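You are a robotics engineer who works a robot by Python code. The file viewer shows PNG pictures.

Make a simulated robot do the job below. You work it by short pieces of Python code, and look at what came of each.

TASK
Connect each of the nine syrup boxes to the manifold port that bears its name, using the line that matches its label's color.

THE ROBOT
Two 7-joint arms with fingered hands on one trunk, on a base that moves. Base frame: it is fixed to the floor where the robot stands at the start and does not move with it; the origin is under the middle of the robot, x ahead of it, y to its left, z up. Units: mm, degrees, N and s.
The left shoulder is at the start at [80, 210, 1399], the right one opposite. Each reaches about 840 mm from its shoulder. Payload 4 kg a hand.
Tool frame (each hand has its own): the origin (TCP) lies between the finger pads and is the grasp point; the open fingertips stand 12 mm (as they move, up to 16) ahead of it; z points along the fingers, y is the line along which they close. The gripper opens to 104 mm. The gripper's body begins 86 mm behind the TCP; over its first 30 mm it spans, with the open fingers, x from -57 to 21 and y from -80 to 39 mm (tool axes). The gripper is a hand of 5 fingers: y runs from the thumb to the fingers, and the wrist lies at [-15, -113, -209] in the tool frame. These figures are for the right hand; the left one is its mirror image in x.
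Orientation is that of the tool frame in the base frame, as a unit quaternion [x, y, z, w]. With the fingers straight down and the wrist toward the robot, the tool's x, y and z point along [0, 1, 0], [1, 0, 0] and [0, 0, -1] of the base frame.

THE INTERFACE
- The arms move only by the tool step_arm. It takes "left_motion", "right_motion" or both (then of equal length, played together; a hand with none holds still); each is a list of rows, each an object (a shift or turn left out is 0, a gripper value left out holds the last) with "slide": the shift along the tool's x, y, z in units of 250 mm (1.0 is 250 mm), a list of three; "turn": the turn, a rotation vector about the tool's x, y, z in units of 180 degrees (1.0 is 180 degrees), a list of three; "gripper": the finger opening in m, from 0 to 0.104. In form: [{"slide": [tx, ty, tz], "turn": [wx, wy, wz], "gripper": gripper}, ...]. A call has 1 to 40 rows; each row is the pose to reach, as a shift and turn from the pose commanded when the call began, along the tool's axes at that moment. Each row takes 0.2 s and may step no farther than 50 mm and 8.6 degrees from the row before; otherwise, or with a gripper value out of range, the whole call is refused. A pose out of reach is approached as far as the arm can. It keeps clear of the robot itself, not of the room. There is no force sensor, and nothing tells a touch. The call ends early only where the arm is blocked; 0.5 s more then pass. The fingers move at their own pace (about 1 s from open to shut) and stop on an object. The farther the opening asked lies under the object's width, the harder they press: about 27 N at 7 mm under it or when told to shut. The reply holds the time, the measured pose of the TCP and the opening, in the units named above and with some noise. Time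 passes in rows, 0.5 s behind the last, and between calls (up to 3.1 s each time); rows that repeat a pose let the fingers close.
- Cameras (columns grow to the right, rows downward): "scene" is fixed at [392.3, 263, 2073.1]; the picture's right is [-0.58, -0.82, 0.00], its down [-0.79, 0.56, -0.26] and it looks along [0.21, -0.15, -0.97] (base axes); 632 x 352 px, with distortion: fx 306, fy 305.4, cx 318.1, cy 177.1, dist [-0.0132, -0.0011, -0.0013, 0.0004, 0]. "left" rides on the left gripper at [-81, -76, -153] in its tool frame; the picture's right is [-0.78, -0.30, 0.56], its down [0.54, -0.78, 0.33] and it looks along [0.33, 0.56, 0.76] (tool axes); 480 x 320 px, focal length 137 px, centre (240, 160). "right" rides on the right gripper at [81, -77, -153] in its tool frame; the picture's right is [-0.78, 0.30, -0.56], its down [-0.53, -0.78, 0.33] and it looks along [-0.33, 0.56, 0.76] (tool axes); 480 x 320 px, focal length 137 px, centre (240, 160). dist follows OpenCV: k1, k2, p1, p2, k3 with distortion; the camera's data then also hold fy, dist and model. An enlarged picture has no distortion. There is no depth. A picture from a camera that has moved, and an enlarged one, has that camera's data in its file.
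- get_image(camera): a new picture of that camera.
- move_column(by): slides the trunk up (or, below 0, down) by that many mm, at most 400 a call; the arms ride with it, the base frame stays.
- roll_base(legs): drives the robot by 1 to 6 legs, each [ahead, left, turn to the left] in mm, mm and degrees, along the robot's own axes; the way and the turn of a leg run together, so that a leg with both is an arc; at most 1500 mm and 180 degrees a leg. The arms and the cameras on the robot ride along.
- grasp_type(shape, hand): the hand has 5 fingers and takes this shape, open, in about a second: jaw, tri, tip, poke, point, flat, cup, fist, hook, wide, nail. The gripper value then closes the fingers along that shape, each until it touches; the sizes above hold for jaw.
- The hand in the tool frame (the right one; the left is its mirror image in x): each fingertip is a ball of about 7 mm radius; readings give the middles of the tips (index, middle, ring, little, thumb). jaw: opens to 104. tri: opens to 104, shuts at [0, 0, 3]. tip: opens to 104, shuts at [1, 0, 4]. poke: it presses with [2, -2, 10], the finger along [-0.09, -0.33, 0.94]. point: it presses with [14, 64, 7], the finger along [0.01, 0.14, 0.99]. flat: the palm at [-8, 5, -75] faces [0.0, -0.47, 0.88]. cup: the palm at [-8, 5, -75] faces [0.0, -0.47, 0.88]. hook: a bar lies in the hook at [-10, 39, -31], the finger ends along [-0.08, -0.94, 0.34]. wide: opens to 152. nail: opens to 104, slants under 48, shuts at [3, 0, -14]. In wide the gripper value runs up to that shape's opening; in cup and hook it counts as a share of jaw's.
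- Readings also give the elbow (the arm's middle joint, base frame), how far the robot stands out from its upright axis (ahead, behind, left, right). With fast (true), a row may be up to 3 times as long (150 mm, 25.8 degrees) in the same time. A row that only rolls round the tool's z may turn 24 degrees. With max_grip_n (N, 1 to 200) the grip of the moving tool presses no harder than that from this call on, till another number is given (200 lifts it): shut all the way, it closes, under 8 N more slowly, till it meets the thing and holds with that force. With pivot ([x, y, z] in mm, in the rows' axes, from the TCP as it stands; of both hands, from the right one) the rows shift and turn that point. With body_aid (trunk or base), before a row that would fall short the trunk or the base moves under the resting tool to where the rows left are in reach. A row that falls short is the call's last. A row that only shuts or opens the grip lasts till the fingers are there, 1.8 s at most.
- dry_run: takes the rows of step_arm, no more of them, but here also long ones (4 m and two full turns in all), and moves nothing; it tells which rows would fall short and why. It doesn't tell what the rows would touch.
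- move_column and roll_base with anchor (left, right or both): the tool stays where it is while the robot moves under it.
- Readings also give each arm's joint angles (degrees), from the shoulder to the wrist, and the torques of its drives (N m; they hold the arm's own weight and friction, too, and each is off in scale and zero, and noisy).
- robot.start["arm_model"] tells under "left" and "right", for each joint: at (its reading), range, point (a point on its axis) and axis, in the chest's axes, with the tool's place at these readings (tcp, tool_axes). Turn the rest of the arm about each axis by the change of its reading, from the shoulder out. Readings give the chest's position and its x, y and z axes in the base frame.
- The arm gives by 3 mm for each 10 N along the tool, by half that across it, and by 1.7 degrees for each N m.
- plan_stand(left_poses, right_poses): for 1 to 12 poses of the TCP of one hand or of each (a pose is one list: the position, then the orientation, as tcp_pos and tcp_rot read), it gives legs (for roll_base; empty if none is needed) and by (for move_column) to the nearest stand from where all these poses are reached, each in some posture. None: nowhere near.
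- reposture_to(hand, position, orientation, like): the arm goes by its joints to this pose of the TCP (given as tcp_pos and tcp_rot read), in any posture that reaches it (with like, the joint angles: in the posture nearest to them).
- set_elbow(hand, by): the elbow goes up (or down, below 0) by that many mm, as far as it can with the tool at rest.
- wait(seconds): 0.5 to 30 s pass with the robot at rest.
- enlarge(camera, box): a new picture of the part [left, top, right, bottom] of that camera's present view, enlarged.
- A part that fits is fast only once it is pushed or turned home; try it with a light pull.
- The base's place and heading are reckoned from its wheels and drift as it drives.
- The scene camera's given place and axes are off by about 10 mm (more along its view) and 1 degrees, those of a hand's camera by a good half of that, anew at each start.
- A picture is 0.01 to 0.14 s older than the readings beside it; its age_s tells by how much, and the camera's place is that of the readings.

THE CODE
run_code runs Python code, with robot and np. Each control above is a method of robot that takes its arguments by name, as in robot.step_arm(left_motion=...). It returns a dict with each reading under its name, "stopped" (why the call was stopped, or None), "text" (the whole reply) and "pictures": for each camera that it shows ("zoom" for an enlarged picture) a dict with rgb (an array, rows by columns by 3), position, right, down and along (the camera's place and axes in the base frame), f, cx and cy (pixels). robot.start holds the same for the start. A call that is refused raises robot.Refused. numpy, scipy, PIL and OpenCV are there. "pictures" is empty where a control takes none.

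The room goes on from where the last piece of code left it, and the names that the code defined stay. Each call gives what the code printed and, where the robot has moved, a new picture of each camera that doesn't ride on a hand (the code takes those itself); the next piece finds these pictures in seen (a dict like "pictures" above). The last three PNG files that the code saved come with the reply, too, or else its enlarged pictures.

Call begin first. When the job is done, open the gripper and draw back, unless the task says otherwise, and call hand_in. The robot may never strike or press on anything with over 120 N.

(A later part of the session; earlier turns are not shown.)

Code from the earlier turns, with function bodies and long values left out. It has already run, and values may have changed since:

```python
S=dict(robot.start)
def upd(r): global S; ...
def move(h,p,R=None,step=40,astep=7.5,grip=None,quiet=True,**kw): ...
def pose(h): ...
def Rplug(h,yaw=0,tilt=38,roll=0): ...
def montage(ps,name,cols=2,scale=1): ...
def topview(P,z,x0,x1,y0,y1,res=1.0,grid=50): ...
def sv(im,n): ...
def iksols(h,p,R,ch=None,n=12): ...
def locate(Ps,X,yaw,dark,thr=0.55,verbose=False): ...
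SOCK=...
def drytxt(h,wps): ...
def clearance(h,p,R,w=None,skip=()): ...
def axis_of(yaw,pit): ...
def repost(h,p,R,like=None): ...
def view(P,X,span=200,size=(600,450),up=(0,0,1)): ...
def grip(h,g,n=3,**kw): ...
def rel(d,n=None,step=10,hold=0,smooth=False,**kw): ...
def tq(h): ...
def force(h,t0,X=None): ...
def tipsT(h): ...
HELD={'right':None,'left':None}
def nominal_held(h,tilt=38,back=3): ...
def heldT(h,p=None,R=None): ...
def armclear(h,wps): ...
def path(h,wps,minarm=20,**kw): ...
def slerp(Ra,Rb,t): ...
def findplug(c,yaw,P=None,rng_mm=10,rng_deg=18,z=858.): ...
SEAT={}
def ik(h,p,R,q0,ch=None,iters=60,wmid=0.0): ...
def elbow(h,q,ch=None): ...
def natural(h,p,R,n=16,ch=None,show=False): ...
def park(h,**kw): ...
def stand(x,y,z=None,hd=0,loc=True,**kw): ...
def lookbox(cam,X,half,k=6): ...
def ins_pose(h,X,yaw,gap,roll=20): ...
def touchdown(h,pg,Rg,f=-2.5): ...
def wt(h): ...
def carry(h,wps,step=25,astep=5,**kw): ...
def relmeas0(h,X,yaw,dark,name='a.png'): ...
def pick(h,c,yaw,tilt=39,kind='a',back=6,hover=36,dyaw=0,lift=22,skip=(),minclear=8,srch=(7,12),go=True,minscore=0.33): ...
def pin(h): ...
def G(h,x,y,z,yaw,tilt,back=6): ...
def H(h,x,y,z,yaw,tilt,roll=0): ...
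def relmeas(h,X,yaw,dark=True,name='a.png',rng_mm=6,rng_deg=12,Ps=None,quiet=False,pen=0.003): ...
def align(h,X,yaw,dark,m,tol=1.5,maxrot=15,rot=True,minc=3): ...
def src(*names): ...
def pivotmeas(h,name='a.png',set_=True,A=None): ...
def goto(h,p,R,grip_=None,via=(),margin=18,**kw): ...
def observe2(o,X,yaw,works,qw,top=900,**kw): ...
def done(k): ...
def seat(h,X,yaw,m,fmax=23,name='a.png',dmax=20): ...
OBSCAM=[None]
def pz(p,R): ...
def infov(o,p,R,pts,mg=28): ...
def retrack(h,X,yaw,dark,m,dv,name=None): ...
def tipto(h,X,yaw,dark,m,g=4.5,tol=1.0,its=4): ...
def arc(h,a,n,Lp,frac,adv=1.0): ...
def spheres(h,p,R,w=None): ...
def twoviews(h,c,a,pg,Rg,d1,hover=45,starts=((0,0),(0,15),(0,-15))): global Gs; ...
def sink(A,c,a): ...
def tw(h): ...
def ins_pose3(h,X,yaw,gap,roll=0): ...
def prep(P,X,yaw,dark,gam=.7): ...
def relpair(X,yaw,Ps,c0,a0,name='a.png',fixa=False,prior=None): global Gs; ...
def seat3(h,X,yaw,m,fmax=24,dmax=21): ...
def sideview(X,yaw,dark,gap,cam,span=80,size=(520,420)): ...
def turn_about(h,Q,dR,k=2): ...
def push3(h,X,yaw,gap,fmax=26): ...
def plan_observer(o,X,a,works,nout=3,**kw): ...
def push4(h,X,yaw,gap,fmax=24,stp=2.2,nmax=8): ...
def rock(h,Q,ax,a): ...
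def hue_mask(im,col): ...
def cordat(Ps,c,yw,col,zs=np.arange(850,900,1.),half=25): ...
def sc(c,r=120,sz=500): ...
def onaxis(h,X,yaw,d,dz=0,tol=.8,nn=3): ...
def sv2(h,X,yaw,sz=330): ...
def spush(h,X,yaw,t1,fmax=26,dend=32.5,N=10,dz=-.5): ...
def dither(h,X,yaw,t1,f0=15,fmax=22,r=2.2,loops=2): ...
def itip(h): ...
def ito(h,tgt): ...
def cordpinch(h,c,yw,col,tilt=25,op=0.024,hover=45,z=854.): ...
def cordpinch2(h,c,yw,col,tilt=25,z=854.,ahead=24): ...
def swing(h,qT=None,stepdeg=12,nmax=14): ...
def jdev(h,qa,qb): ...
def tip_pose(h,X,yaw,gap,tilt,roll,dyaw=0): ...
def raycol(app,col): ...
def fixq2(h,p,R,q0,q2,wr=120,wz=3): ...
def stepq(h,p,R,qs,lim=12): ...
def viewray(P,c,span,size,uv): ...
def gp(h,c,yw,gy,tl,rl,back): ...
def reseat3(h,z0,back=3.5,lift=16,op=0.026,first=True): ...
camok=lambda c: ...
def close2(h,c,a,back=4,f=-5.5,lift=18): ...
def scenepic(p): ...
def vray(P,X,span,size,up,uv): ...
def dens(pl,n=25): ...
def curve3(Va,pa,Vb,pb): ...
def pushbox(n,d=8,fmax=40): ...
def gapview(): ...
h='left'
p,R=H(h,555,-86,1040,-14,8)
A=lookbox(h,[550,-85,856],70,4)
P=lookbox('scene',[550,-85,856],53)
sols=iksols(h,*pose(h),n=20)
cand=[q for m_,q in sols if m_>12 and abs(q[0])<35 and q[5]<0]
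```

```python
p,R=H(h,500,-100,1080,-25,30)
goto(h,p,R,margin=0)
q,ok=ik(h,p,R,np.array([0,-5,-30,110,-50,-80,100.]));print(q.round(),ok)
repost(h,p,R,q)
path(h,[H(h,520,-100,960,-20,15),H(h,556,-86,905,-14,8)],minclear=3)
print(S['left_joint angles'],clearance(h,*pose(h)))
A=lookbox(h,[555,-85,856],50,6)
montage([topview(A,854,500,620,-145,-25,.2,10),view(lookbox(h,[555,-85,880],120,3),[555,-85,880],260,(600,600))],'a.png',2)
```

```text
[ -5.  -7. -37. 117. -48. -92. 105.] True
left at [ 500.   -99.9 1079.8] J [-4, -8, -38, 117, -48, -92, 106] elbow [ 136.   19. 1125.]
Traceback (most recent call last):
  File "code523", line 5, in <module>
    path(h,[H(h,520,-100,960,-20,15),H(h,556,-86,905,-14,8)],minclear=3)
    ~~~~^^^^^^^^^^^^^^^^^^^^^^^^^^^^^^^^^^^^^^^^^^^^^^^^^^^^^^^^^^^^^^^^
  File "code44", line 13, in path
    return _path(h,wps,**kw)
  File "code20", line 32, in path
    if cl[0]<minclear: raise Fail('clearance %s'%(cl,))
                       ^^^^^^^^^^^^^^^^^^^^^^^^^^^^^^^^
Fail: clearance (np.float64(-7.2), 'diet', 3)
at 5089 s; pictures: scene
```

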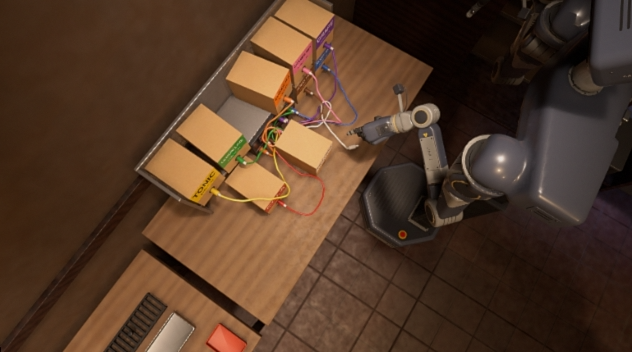

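```python
print(grip(h,0.028,5))
path(h,[H(h,520,-100,960,-20,15),H(h,556,-86,905,-14,8)],minclear=3)
print(S['left_joint angles'],clearance(h,*pose(h)))
A=lookbox(h,[555,-85,856],50,6)
montage([topview(A,854,500,620,-145,-25,.2,10),view(lookbox(h,[555,-85,880],120,3),[555,-85,880],260,(600,600))],'a.png',2)
```

```text
28.6
left at [554.6 -84.8 902.5] err [-1.4  1.2 -2.5] ang 0.4 clear (np.float64(20.1), 'diet', 4) J [-6, 16, -36, 70, -27, -94, 120] elbow [ 253.   11. 1128.]
[-6.1, 15.6, -36.1, 70.1, -27.0, -93.7, 119.7] (np.float64(18.8), 'diet', 4)
at 5095 s; pictures: scene, a.png
```

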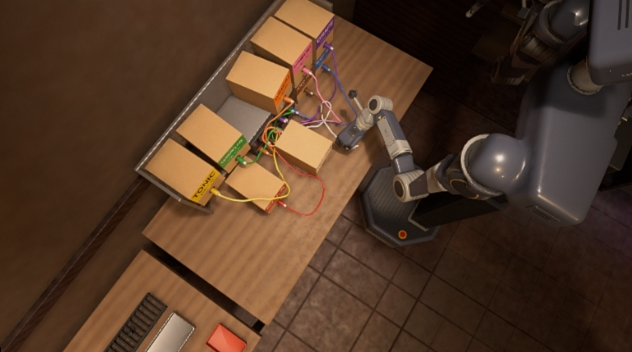

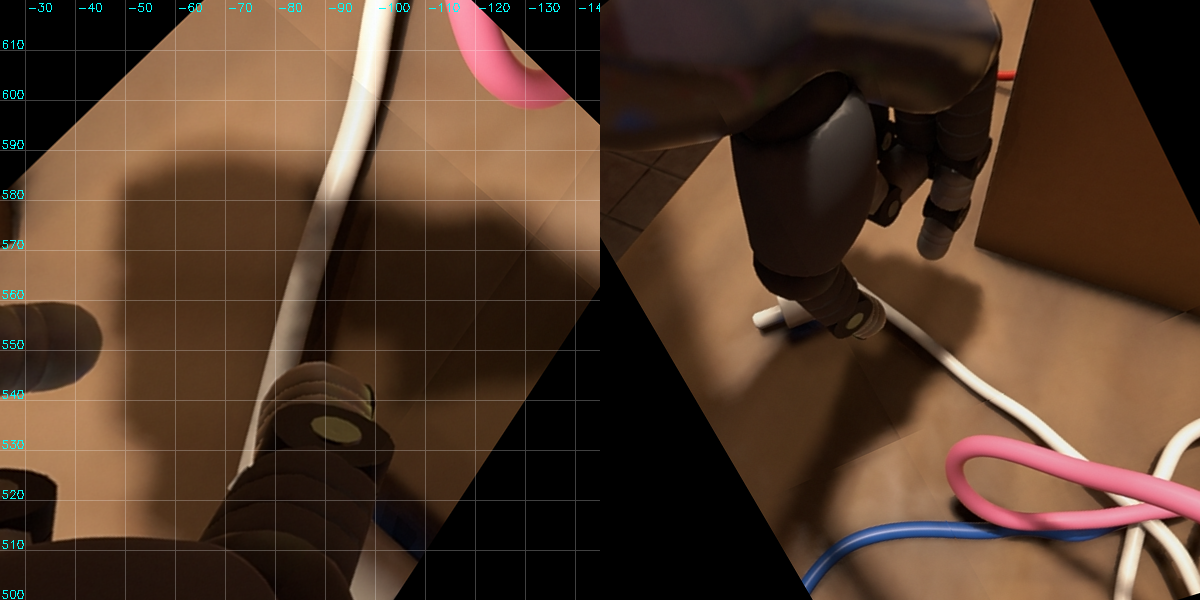

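```python
pg,Rg=G(h,560,-85.2,856,-14,8,back=0)
move(h,pg+[0,0,22],Rg,step=12);print(touchdown(h,pg,Rg))
grip(h,0.018,1);grip(h,0.0,6,max_grip_n=8);print(wt(h));rel({h:[0,0,8]},step=6,hold=1);p=pose(h)[0]
montage([view(lookbox(h,p,50),p,100,(500,500))],'a.png',1);print(wt(h))
```

```text
(np.float64(-5.877086243898304), array([ 0.6, -0.9,  0.4]))
w 9.9 tips [[-0.4, 8.8, 2.9], [0.1, -7.8, 2.5]]
w 7.2 tips [[-0.8, 9.1, 3.9], [0.5, -9.0, 2.2]]
at 5105 s; pictures: scene, a.png
```

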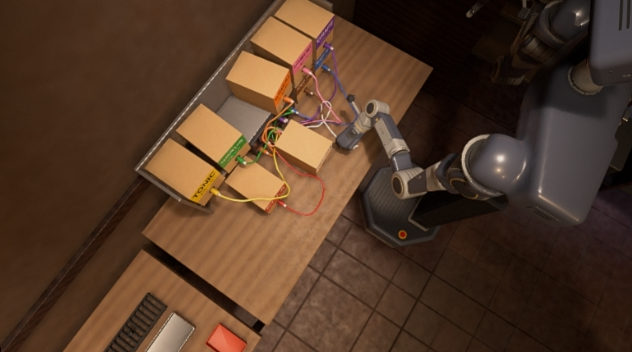

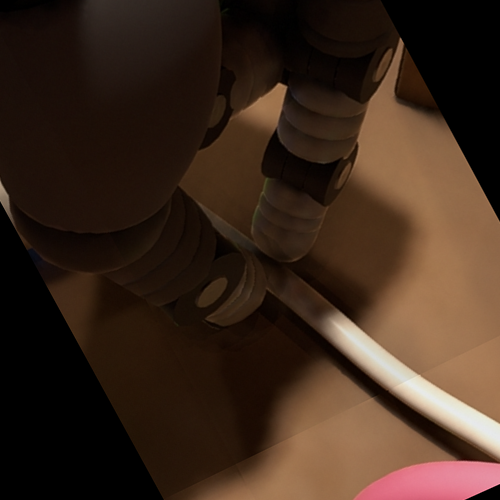

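```python
grip(h,0.0,4);print(wt(h));rel({h:[0,0,10]},step=6,hold=1);p=pose(h)[0]
montage([view(lookbox(h,p,50),p,100,(500,500))],'a.png',1);print(wt(h),p)
```

```text
w 7.5 tips [[-0.9, 9.6, 2.5], [0.5, -9.0, 2.2]]
w 7.5 tips [[-0.9, 9.6, 2.5], [0.5, -9.0, 2.2]] [560.2 -85.8 876.2]
at 5107 s; pictures: scene, a.png
```

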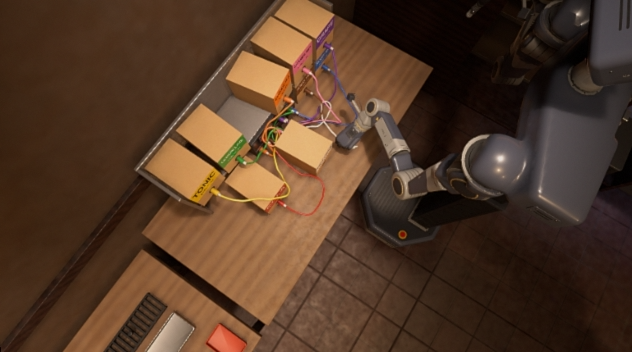

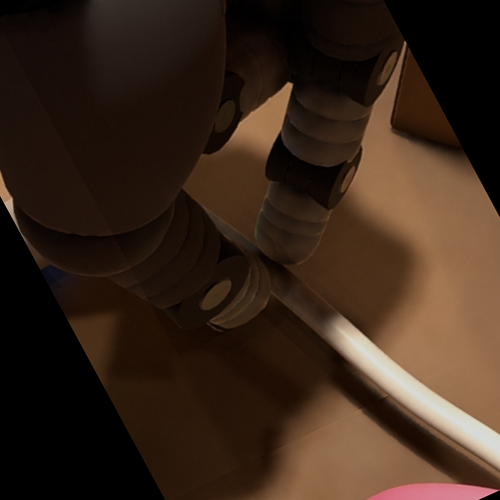

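```python
t0=tq(h)
path(h,[H(h,540,-85,925,-18,8),H(h,495,-65,930,-50,8)],step=15,astep=5,minclear=5);print(wt(h),force(h,t0))
p=pose(h)[0];P=lookbox('scene',[590,-90,880],80,4)
montage([view(lookbox(h,p,90,4),p,200,(600,600)),topview(P,860,420,780,-260,100,.6,50)],'a.png',2)
```

```text
left at [496.1 -64.8 930.9] err [1.1 0.2 0.9] ang 0.5 clear (np.float64(19.9), 'diet', 4) J [3, -14, -26, 99, -39, -64, 73] elbow [  98.    6. 1132.]
w 7.6 tips [[-0.9, 9.6, 2.5], [0.5, -9.0, 2.2]] [-10.1  -1.1   5.5]
at 5114 s; pictures: scene, a.png
```

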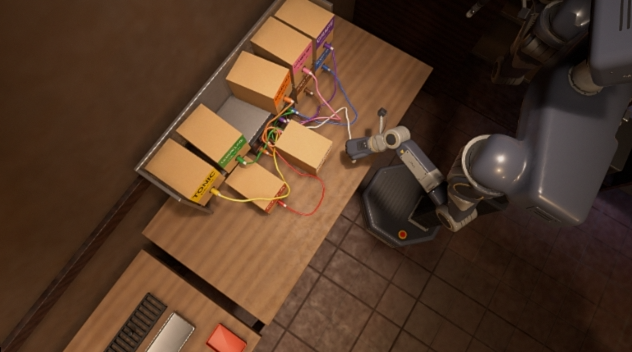

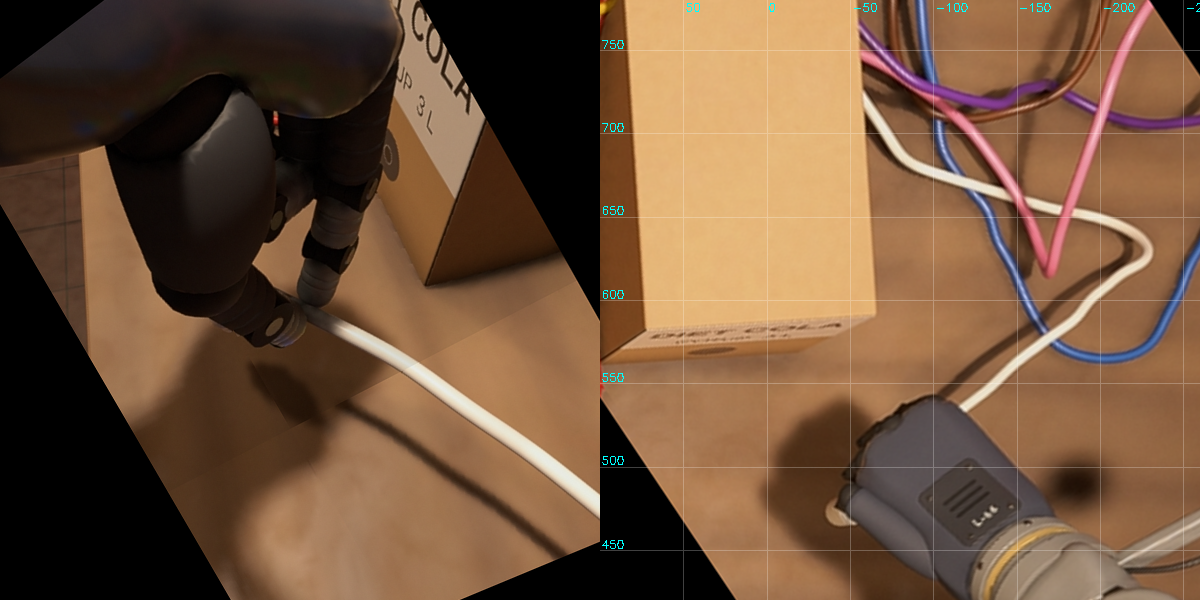

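```python
path(h,[H(h,487,-9,928,-104,8)],step=15,astep=5,minclear=5);print(wt(h))
p=pose(h)[0];P=lookbox('scene',[520,-30,880],70,4)
montage([view(lookbox(h,p+[5,20,-30],90,4),p+[5,20,-30],200,(600,600)),topview(P,860,400,700,-180,120,.5,50)],'a.png',2)
```

```text
left at [486.3  -8.6 924.8] err [-0.7  0.4 -3.2] ang 0.6 clear (np.float64(29.1), 'diet', 14) J [-9, -16, 19, 100, 30, -55, -30] elbow [  90.   13. 1134.]
w 7.6 tips [[-0.9, 9.6, 2.5], [0.5, -9.0, 2.2]]
at 5120 s; pictures: scene, a.png
```

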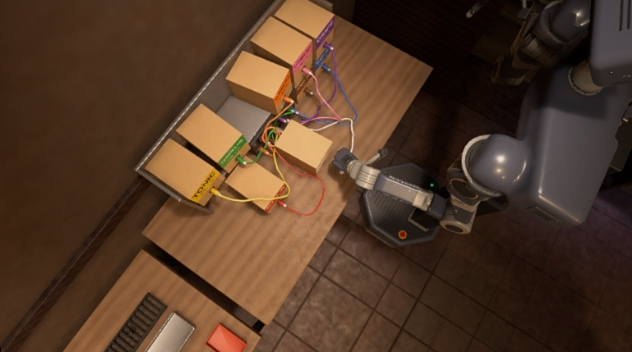

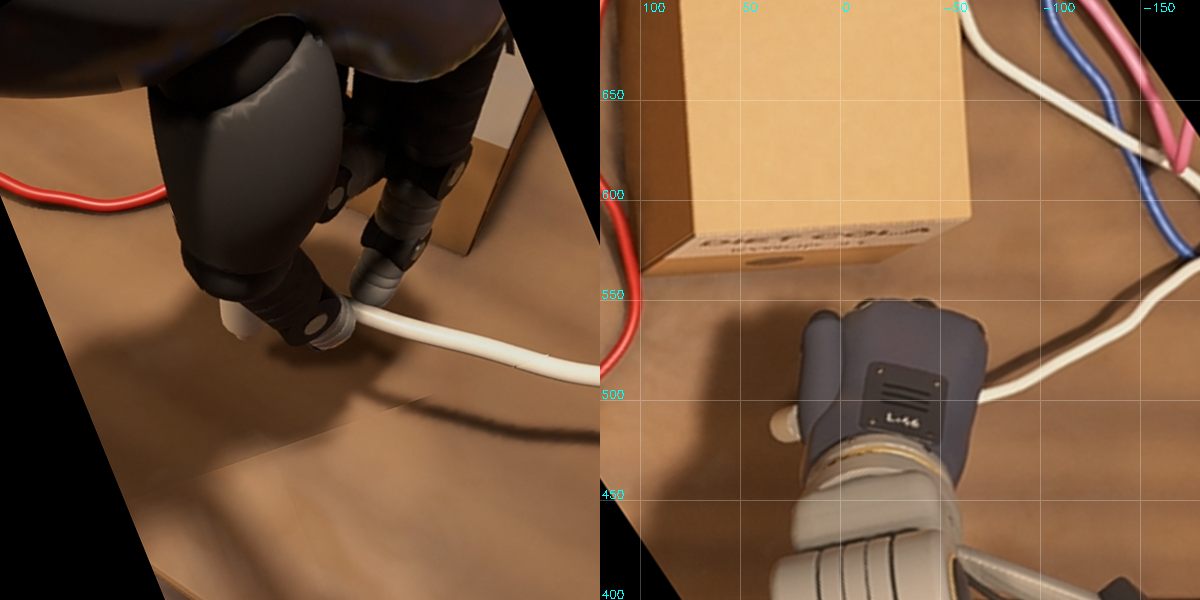

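```python
R=H(h,0,0,0,-104,8)[1];d=axis_of(240,0)
p0=np.array([500,0,0.])
wps=[(p0+[0,0,925],R),(p0+[0,0,903],R)]+[(p0+d*s+[0,0,z],R) for s,z in[(12,900),(26,893),(38,882),(48,870),(56,863)]]
path(h,wps,step=7,astep=5,minclear=-5);print(wt(h))
grip(h,0.022,4);rel({h:[0,0,60]},step=12)
p=pose(h)[0]
path(h,[H(h,450,-40,1060,-104,20)])
P=lookbox('scene',[520,-30,880],70,4)
montage([topview(lookbox(h,[490,0,858],110,3),858,400,700,-180,120,.5,50),topview(P,860,400,700,-180,120,.5,50)],'a.png',2)
```

```text
left at [471.7 -48.3 864.9] err [-0.3  0.2  1.9] ang 0.1 clear (np.float64(2.0), 'table', 0) J [-11, -18, 10, 90, 26, -40, -25] elbow [  82.   21. 1142.]
w 7.7 tips [[-0.7, 9.0, 4.5], [-1.2, -8.9, 2.8]]
left at [ 448.3  -40.7 1059.4] err [-1.7 -0.7 -0.6] ang 0.3 clear (np.float64(47.2), 'diet', 14) J [-5, -16, 21, 124, 38, -82, -18] elbow [  87.    6. 1139.]
at 5131 s; pictures: scene, a.png
```

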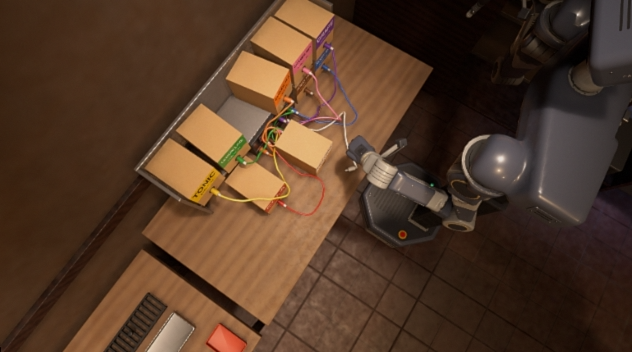

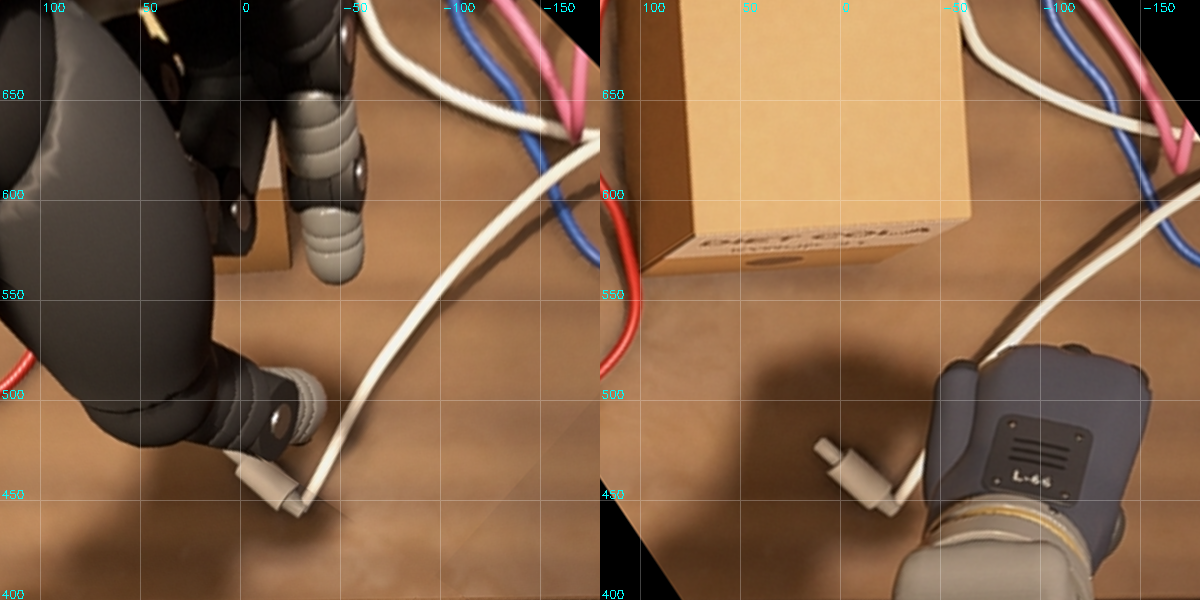

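```python
print(SOCK['diet'],SOCK['cola'])
Xd=np.array([566,40,883.5]);yd_=3.8
HELD['right']=nominal_held('right',39,4)
pi_,Ri_=ins_pose('right',Xd,yd_,5,22)
pk,Rk=G('right',460,-11,858,50,39,4)
for ch in [(45,210,1364),(45,210,1300),(45,150,1330),(0,210,1330),(45,280,1330),(90,210,1330),(0,280,1330)]:
    print(ch);natural('right',pk,Rk,ch=ch,show=1);natural('right',pi_,Ri_,ch=ch,show=1)
print(clearance('right',pi_,Ri_,16))
```

```text
(array([602.4,  47.7, 882.8]), 0.4) (array([628.4, 270. , 882.1]), -2)
(45, 210, 1364)
    35 40 [-27. -26.  25.  93.   9. -18.  56.] [ -11.  -59. 1101.]
    35 45 [ 38.  -4. -51.  89. -30. -61. 127.] [  88.    6. 1065.]
(45, 210, 1300)
    35 41 [  2. -24.  10. 106.  21. -33.  32.] [ -17.    7. 1034.]
    35 42 [ 53.  -2. -68. 100. -27. -73. 122.] [  97.    2. 1000.]
(45, 150, 1330)
    35 42 [  3. -24.  -3. 101.  -3. -25.  55.] [ -20.  -55. 1065.]
    35 35 [-30.   3.   2.  91. -31. -74. 137.] [ 117.  -64. 1029.]
(0, 210, 1330)
    35 48 [-30. -18.  31.  95.  12. -28.  50.] [ -22.  -46. 1050.]
    35 45 [  7.   7. -24.  87. -24. -69. 127.] [  95.  -12. 1030.]
(45, 280, 1330)
    35 44 [-16. -22.  35.  96.  43. -32.  14.] [  -4.   44. 1058.]
    35 50 [ 26.  -4. -26.  97. -21. -62. 110.] [  82.   79. 1032.]
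(90, 210, 1330)
    33 34 [  4. -32.  10. 104.  31. -24.  21.] [  -8.   13. 1086.]
    35 44 [  7. -11. -22. 103. -31. -66. 126.] [  91.    1. 1039.]
(0, 280, 1330)
    35 51 [-30. -15.  47.  91.  37. -33.  20.] [  -9.   36. 1044.]
    35 52 [ -4.   5.   3.  89. -20. -63. 111.] [  83.   70. 1029.]
(np.float64(19.0), 'table', 10)
at 5131 s; pictures: none, as the robot has not moved
```

```python
park('left',fw=340,side=330)
stand(20,250,1335)
h='right'
p,R=H(h,440,-30,1040,40,45)
goto(h,p,R)
print(S['right_joint angles'],clearance(h,p,R))
B=lookbox(h,Xd,80,4)
sv(view(B,Xd,200,(600,500)),'a.png')
```

```text
drift [0.33, -2.89, 0.38] n 154 med 0.18
chest [  21.9  268.5 1335.4] heading 0.1
right at [ 439.8  -29.7 1040.1] J [-14, -21, 40, 126, 27, -55, 44] elbow [ -17.   39. 1063.]
[-14.2, -20.6, 40.3, 125.6, 26.7, -54.8, 44.4] (np.float64(103.6), 'diet', 0)
at 5146 s; pictures: scene, a.png
```

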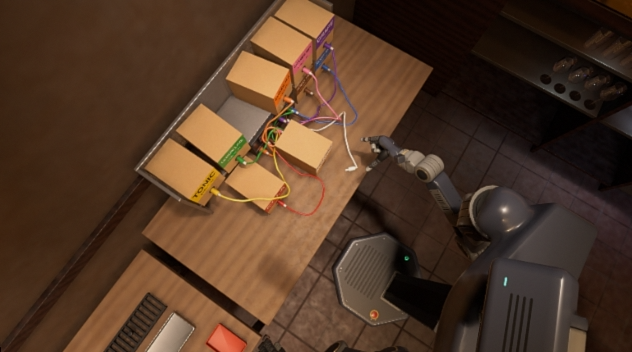

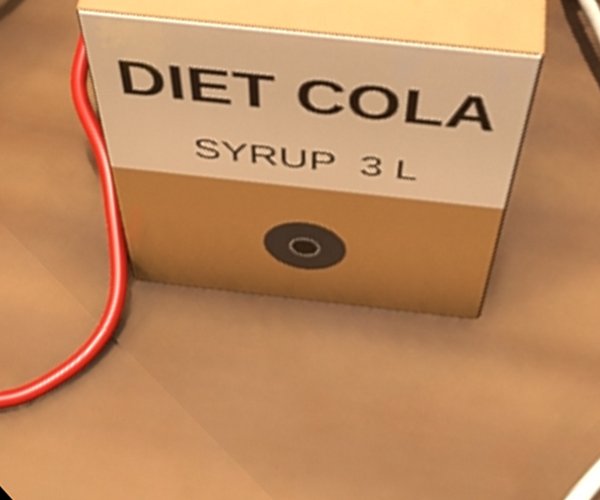

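```python
OBSCAM[0]=None
B1=lookbox('right',Xd,40)
works=[(pi_,Ri_),ins_pose('right',Xd,yd_,40,22)]
qw=natural('right',pi_,Ri_)
observe2('left',Xd,yd_,works,qw,top=900)
A1=lookbox('left',Xd,40)
X,e=locate([A1,B1],Xd,yd_,True);print(X,e)
montage([view(A1,X,80,(400,400)),view(B1,X,80,(400,400)),view(lookbox('left',X,150,2),X,330,(400,400))],'a.png',3)
```

```text
observer poses 40 37
left at [ 575.5  202.2 1023.1] err [-0.  -0.4  2.2] ang 0.4 clear (np.float64(30.5), 'table', 19) J [14, 16, -40, 63, 144, -45, -158] elbow [ 162.  506. 1043.]
observer camera [414. 283. 966.]
[567.1  38.7 884.1] [0.2 0.2]
at 5149 s; pictures: scene, a.png
```

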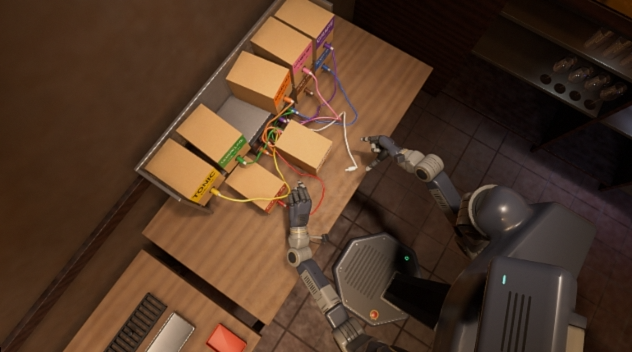

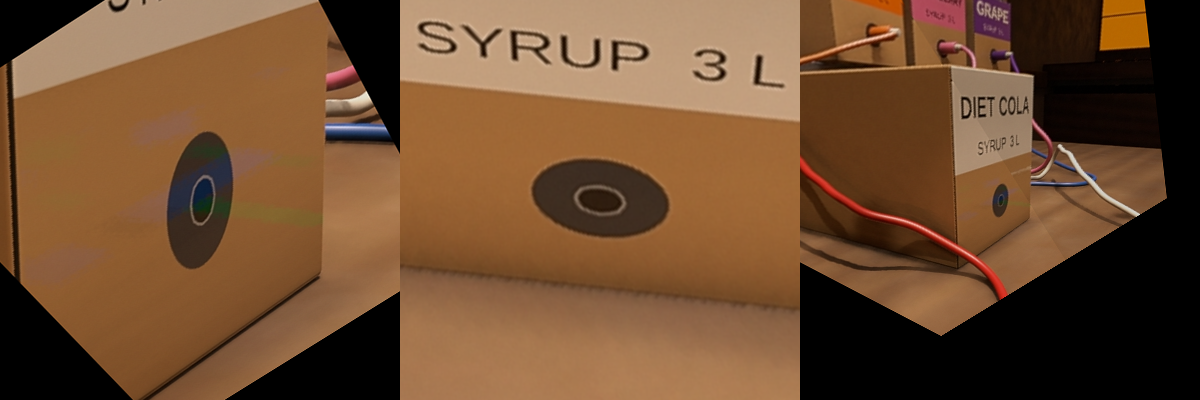

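```python
SOCK['diet']=(X.copy(),3.8);Xd=X.copy()
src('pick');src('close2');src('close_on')
c,yw=findplug([460,-11],50)
```

```text
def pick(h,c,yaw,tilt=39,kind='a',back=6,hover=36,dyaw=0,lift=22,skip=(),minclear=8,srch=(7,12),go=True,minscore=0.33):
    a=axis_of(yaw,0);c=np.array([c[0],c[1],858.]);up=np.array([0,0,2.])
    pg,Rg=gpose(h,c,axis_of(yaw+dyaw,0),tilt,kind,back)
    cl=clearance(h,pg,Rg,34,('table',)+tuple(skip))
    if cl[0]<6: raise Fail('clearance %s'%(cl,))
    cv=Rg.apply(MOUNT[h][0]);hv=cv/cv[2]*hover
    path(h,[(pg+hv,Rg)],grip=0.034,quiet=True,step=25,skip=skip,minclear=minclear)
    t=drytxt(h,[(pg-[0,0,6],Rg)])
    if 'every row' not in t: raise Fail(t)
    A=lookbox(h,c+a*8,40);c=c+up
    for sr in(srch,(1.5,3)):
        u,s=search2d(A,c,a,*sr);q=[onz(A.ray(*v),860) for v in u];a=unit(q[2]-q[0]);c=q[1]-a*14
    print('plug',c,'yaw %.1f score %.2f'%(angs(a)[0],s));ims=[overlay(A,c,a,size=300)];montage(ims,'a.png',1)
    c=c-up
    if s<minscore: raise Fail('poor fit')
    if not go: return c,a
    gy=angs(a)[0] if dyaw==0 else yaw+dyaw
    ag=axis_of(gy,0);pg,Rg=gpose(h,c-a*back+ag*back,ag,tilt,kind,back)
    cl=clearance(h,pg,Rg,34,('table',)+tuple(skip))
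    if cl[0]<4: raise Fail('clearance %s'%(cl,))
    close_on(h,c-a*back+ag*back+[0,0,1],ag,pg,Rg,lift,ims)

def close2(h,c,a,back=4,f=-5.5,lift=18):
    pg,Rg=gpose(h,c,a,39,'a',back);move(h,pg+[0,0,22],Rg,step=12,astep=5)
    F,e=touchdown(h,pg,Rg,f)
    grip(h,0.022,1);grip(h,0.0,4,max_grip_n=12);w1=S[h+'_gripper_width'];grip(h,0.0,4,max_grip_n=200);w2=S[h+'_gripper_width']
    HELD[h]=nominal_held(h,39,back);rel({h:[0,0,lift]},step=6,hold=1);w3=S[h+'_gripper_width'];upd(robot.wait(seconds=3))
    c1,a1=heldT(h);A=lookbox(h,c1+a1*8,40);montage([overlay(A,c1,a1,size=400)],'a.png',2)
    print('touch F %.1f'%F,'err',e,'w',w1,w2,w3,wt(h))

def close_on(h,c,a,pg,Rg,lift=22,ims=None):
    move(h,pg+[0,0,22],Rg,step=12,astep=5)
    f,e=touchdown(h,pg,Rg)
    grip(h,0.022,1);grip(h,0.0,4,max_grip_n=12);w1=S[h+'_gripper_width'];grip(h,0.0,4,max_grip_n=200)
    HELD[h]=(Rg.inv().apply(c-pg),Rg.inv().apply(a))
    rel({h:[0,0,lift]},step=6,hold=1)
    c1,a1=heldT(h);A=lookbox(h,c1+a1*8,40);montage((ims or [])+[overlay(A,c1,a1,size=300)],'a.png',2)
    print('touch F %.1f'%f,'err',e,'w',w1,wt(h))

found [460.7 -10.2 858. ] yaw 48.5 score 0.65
at 5149 s; pictures: 5925_zoom.png
```

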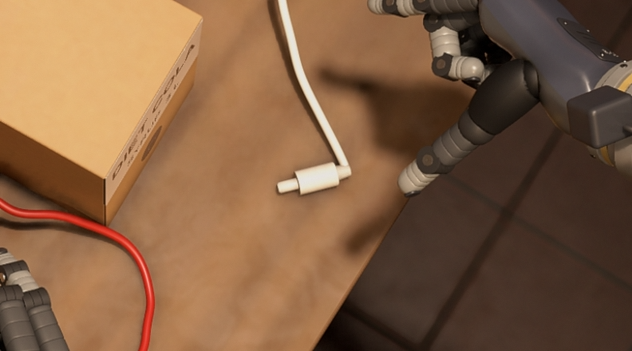

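```python
grip(h,0.034,5)
c,a=pick(h,c,yw,go=False,back=4)
print(S['right_joint angles'])
sv(view(lookbox(h,c,70,4),c,150,(600,600)),'b.png')
```

```text
plug [460.5 -10.9 860. ] yaw 48.5 score 0.54
[-18.5, -24.8, 32.7, 104.3, 29.5, -33.1, 32.3]
at 5154 s; pictures: scene, a.png, b.png
```

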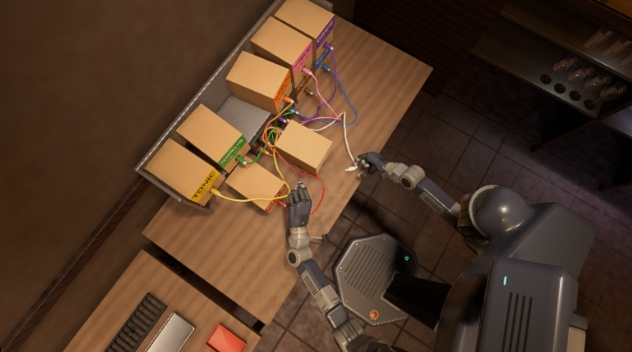

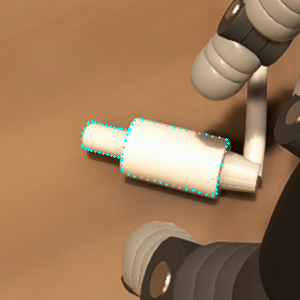

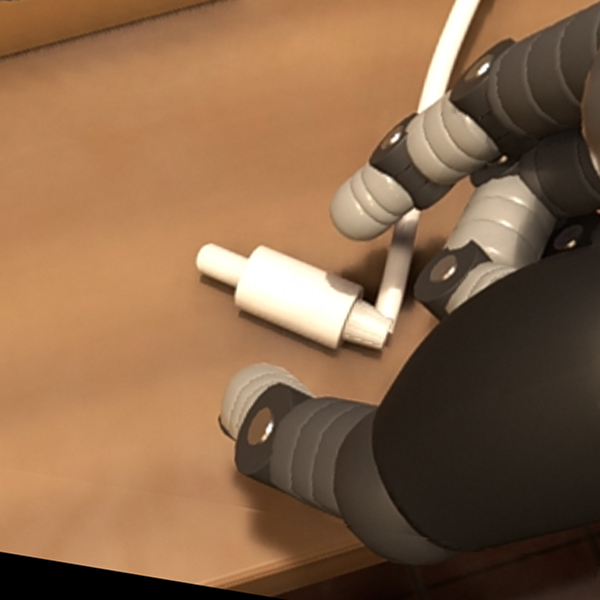

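```python
grip(h,0.028,2)
close2(h,c,a,back=3.5)
```

```text
touch F -5.6 err [ 1.6  1.7 -2.1] w 4.8 4.4 3.9 w 4.0 tips [[-0.4, 13.3, 5.1], [-0.7, -12.3, 2.2]]
at 5170 s; pictures: scene, a.png
```

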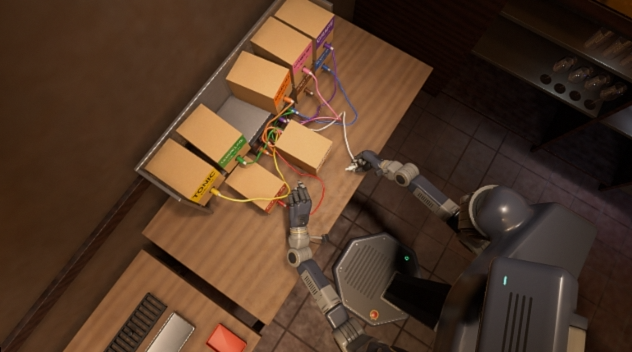

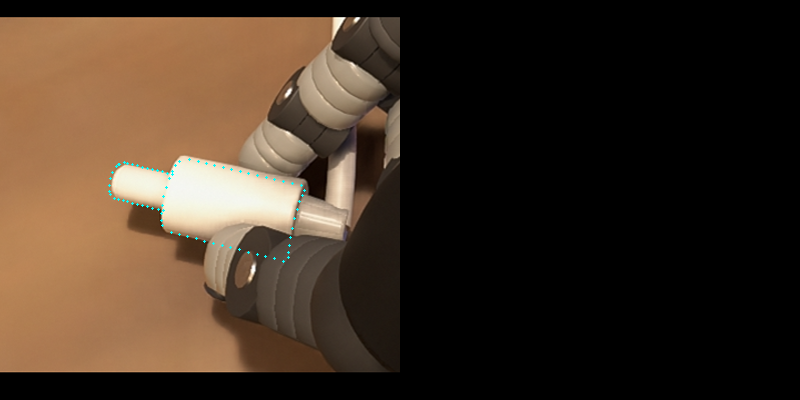

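```python
print(S['right_fingertips'],S['right_shape'],S['right_gripper_width'])
c1,a1=heldT(h)
montage([view(lookbox('left',c1,45),c1,80,(500,500)),view(lookbox(h,c1,45),c1,90,(500,500))],'a.png',2)
print(pivotmeas(h,name=None,set_=False))
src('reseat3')
```

```text
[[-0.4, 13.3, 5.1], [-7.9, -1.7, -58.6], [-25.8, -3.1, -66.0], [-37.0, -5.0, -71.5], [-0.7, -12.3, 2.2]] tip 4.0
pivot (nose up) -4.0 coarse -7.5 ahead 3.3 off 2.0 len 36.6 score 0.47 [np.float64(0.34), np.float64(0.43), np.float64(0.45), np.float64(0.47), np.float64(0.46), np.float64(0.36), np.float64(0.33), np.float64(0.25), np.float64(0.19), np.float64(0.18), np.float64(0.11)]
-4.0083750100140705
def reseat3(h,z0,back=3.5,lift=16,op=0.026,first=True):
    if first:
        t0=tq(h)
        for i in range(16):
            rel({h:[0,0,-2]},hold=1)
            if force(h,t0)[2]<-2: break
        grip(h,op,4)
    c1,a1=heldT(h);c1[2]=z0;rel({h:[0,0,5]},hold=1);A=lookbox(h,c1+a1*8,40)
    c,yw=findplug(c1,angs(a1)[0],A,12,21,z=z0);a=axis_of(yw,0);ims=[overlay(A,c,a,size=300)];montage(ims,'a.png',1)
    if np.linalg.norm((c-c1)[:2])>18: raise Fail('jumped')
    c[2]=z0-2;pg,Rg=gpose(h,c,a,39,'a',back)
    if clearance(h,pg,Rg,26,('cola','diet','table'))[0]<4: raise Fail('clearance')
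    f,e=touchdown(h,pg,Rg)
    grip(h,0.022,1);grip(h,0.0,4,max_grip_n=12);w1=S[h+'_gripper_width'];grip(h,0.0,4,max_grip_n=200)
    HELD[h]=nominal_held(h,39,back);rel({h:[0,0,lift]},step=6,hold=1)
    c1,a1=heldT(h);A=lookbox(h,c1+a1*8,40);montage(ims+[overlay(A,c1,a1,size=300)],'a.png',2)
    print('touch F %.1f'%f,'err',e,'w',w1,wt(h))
at 5170 s; pictures: a.png
```

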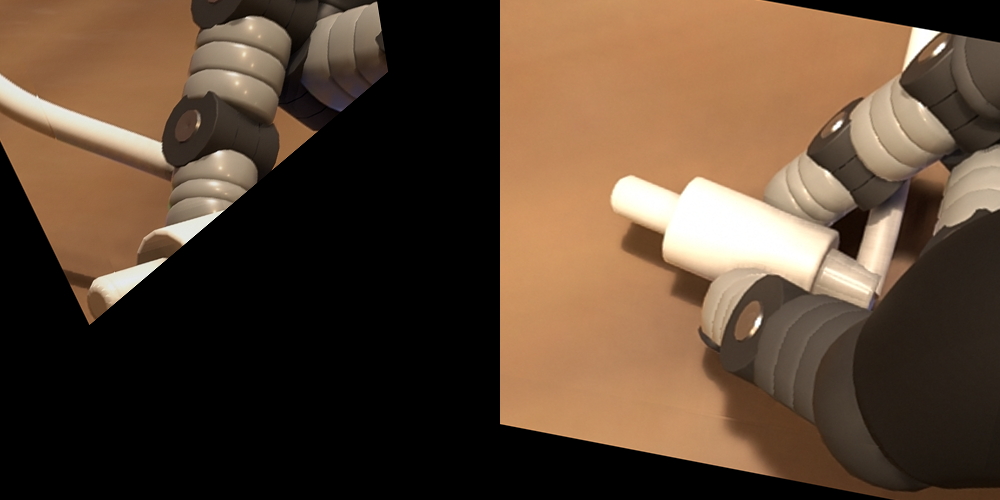

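```python
t0=tq(h)
rel({h:[0,0,-12]},step=6,hold=1)
for i in range(6):
    rel({h:[0,0,-1.5]},hold=1)
    if force(h,t0)[2]<-2: break
print(pose(h)[0],wt(h))
grip(h,0.026,5);print(wt(h))
reseat3(h,860.,first=False)
```

```text
[456.5 -15.6 863. ] w 4.1 tips [[0.8, 11.9, 5.0], [-0.7, -12.3, 2.2]]
w 26.6 tips [[0.5, 19.0, 4.2], [-0.3, -20.4, 2.8]]
found [461.2 -12.8 860. ] yaw 56.4 score 0.55
touch F -6.5 err [-1.2 -0.5 -1.3] w 16.5 w 12.7 tips [[2.1, 12.9, 3.5], [-0.8, -12.4, 2.0]]
at 5183 s; pictures: scene, a.png
```

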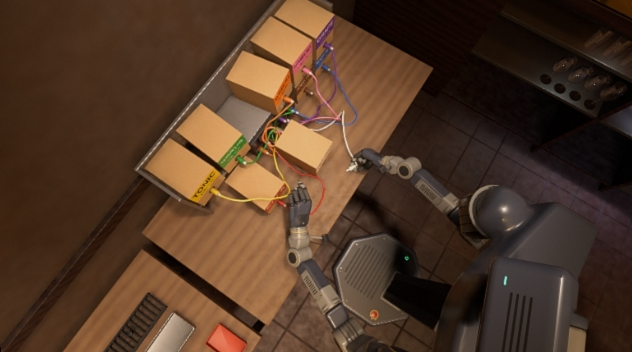

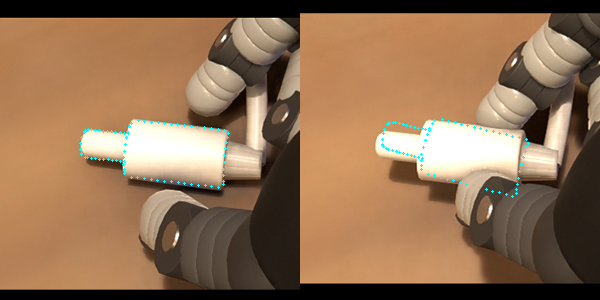

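```python
upd(robot.wait(seconds=2));print(wt(h))
p1,R1=ins_pose(h,Xd,3.8,22,22)
pm,Rm=(pose(h)[0]+p1)/2+[-12,0,8],slerp(pose(h)[1],R1,.5)
print(drytxt(h,[(pm,Rm),(p1,R1)]),armclear(h,[(pm,Rm),(p1,R1)]))
carry(h,[(pm,Rm),(p1,R1)],step=12,astep=5,minclear=3)
m=relmeas0(h,Xd,3.8,True);print(m)
```

```text
w 12.1 tips [[2.1, 12.9, 3.5], [-2.2, -12.1, 3.6]]
every row is in reach (143, 187)
carried, w [12.1, 12.0] J [-9, -3, 7, 96, -20, -62, 113]
ok  gap 19.9 left 1.9 up -2.3 | yaw 8.1 pitch 2.7 | disc [0.85, 0.86] plug [0.43, 0.43] res 0.3 offpinch 4.1 ahead 5.3 w 12.0
{'gap': np.float64(19.89639777598912), 'lat': np.float64(1.9017438928129506), 'up': np.float64(-2.325982792870377), 'dyaw': np.float64(8.118616728624083), 'pitch': np.float64(2.736208423635522), 'c': array([519.8,  33.5, 880.5]), 'a': array([1. , 0.2, 0. ]), 'tip': array([-20. ,   0.6,  -2.3]), 'sh': [array([0.9, 0.4, 0.4]), array([ 0.1,  0.4, -1.1])], 'Ps': [<Pic object at 0x7fbf66ab4af0>, <Pic object at 0x7fbf66ab7890>], 'ok': np.True_}
at 5189 s; pictures: scene, a.png
```

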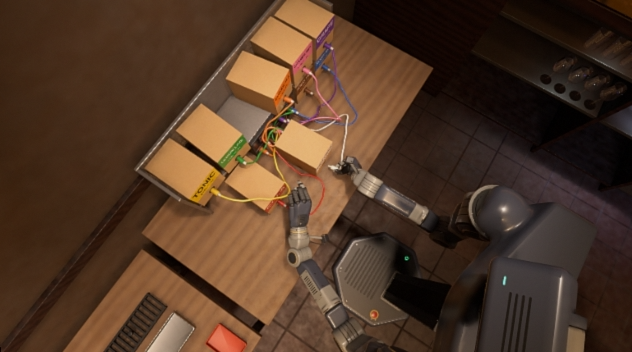

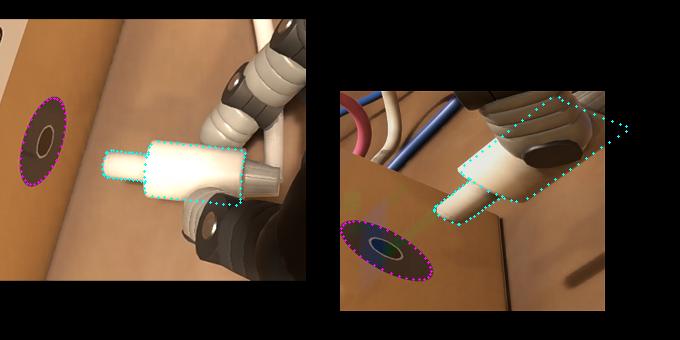

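```python
m=align(h,Xd,3.8,True,m)
m=relmeas(h,Xd,3.8,True)
print(wt(h))
```

```text
ok  gap 7.6 left 0.5 up 0.6 | yaw -0.0 pitch 0.2 | disc [0.89, 0.86] plug [0.47, 0.45] res 0.0 offpinch 2.9 ahead 5.7 w 12.0
ok  gap 5.0 left -0.0 up -0.2 | yaw 0.8 pitch -0.2 | disc [0.74, 0.77] plug [0.46, 0.45] res 0.0 offpinch 3.8 ahead 5.4 w 12.0
ok  gap 5.0 left -0.0 up -0.2 | yaw 0.8 pitch -0.2 | disc [0.74, 0.78] plug [0.47, 0.45] res 0.0 offpinch 3.8 ahead 5.4 w 12.0
w 12.0 tips [[2.1, 12.9, 3.5], [-2.2, -12.1, 3.6]]
at 5190 s; pictures: scene, a.png
```

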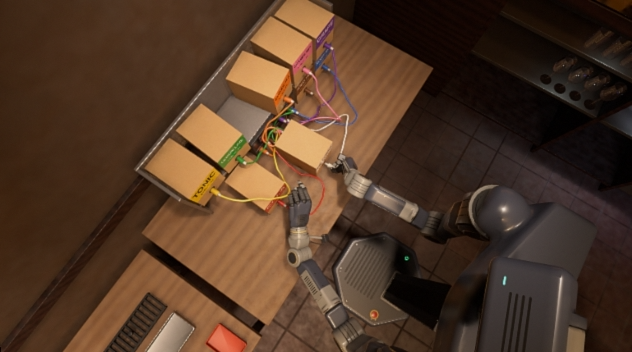

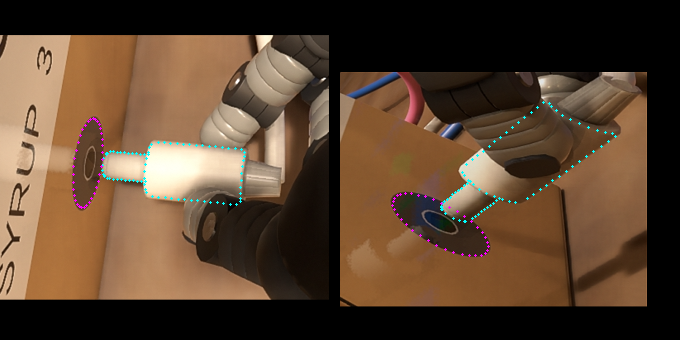

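```python
r=seat(h,Xd,3.8,m);print(r)
```

```text
push (N, depth, Fz) [(6, 3.0, -1), (7, 6.3, -2), (7, 8.2, -1), (10, 9.9, -2), (14, 10.6, -2), (19, 12.7, -3), (21, 13.7, -3)] F [20.9  0.9 -3.3] w 8.2 tips [[1.6, 13.0, 3.4], [-7.2, -10.1, 3.0]]
None
at 5196 s; pictures: scene, a.png
```

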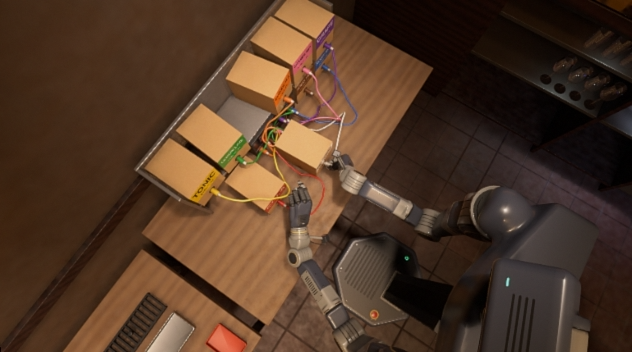

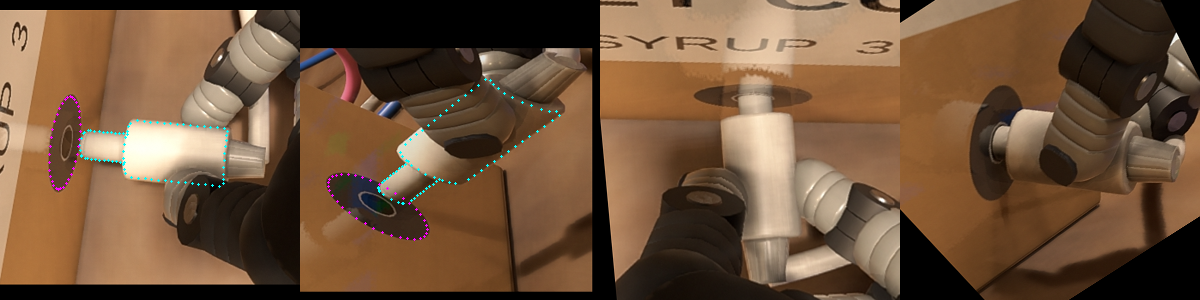

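```python
t1=SEAT['t0'];n=axis_of(3.8,0);l=np.array([-n[1],n[0],0])
ims=[sv2(h,Xd,3.8)]
for i in range(3):
    rel({h:l*1.3+[0,0,.5]},hold=1);print(force(h,t1).round(1),wt(h),pin(h)-Xd);ims.append(sv2(h,Xd,3.8))
montage(ims,'a.png',4)
```

```text
[18.3  3.5 -0.9] w 8.2 tips [[1.6, 13.0, 3.4], [-8.5, -9.5, 1.6]] [-20.1  -1.5   5.2]
[17.7  4.8 -1.3] w 8.2 tips [[1.6, 13.0, 3.4], [-7.8, -8.7, 1.4]] [-19.6  -3.    5.2]
[15.3  6.9 -0.4] w 7.8 tips [[1.6, 13.0, 3.4], [-7.3, -8.0, 1.7]] [-19.6  -2.5   5.7]
at 5198 s; pictures: scene, a.png
```

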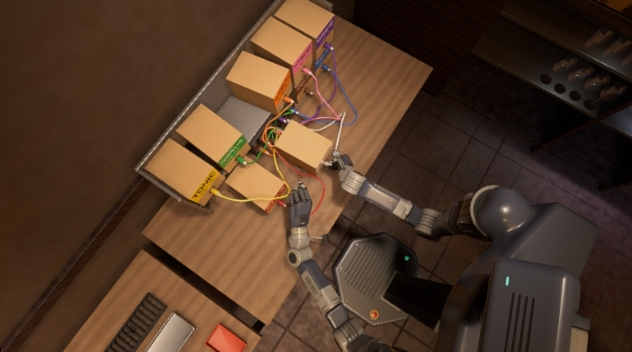

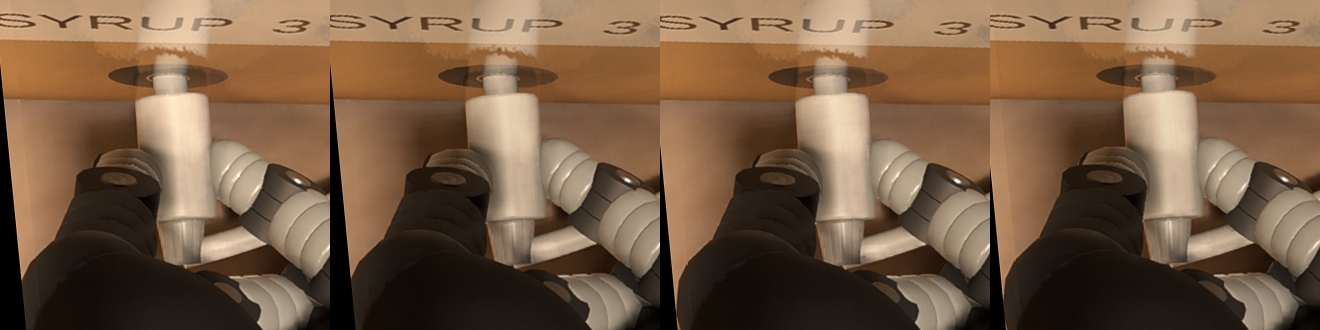

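```python
rel({h:-n*4-l*3},step=2,hold=1);print(force(h,t1).round(1),wt(h))
grip(h,0.026,5);print(wt(h),force(h,t1).round(1))
rel({h:-n*14+[0,0,6]},step=5,hold=1)
A=lookbox('left',Xd-n*15,45);B=lookbox(h,Xd-n*15,45)
montage([sv2(h,Xd,3.8,400),view(A,Xd-n*15,90,(400,400)),view(B,Xd-n*15,110,(400,400))],'a.png',3)
print(locate([A,B],Xd,3.8,True));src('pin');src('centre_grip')
```

```text
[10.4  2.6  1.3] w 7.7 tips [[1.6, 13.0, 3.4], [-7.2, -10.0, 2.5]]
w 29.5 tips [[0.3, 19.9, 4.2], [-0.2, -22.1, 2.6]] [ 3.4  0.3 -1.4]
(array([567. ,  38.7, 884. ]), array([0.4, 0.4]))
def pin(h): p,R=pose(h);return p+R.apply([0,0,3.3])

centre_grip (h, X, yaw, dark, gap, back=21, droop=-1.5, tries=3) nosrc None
at 5201 s; pictures: scene, a.png
```

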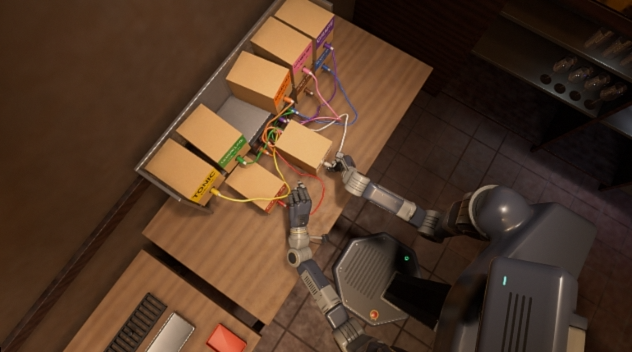

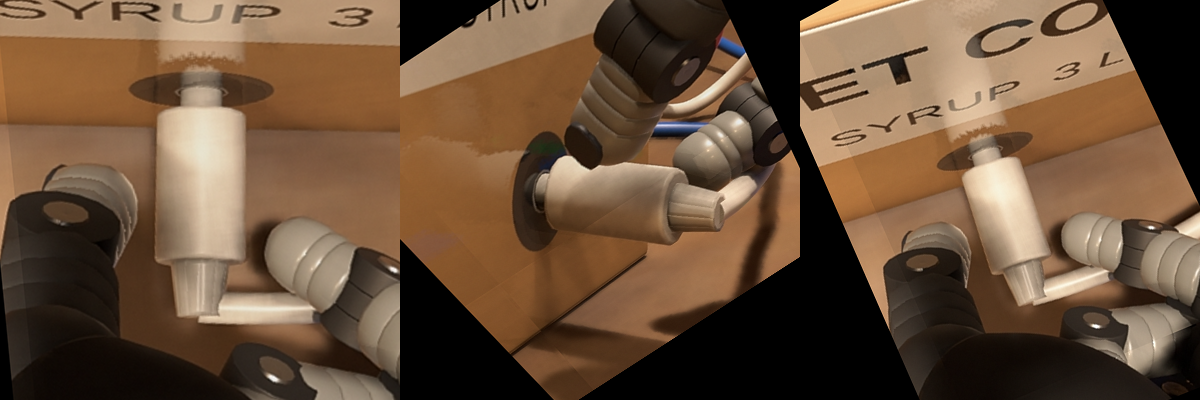

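```python
R2=Rplug(h,3.8,50,10);p2=Xd-n*30+[0,0,12]-R2.apply([0,0,3.3])
print(clearance(h,p2-[0,0,12]+n*10,R2,26),drytxt(h,[(p2,R2)]))
move(h,pose(h)[0]+[0,0,8],step=6)
move(h,p2+[0,0,4],R2,step=6,astep=4)
onaxis(h,Xd,3.8,25,0.3)
A=lookbox('left',Xd-n*15,45);B=lookbox(h,Xd-n*15,45)
montage([sv2(h,Xd,3.8,400),view(A,Xd-n*15,90,(400,400)),view(B,Xd-n*15,110,(400,400))],'a.png',3);print(pin(h)-Xd,tipsT(h)[[0,4]]-Xd)
```

```text
(np.float64(6.0), 'diet', 0) every row is in reach
[-24.5  -1.4  -0.2] [[-22.2 -20.9  -3.8]
 [-26.7  20.2   3.9]]
at 5207 s; pictures: scene, a.png
```

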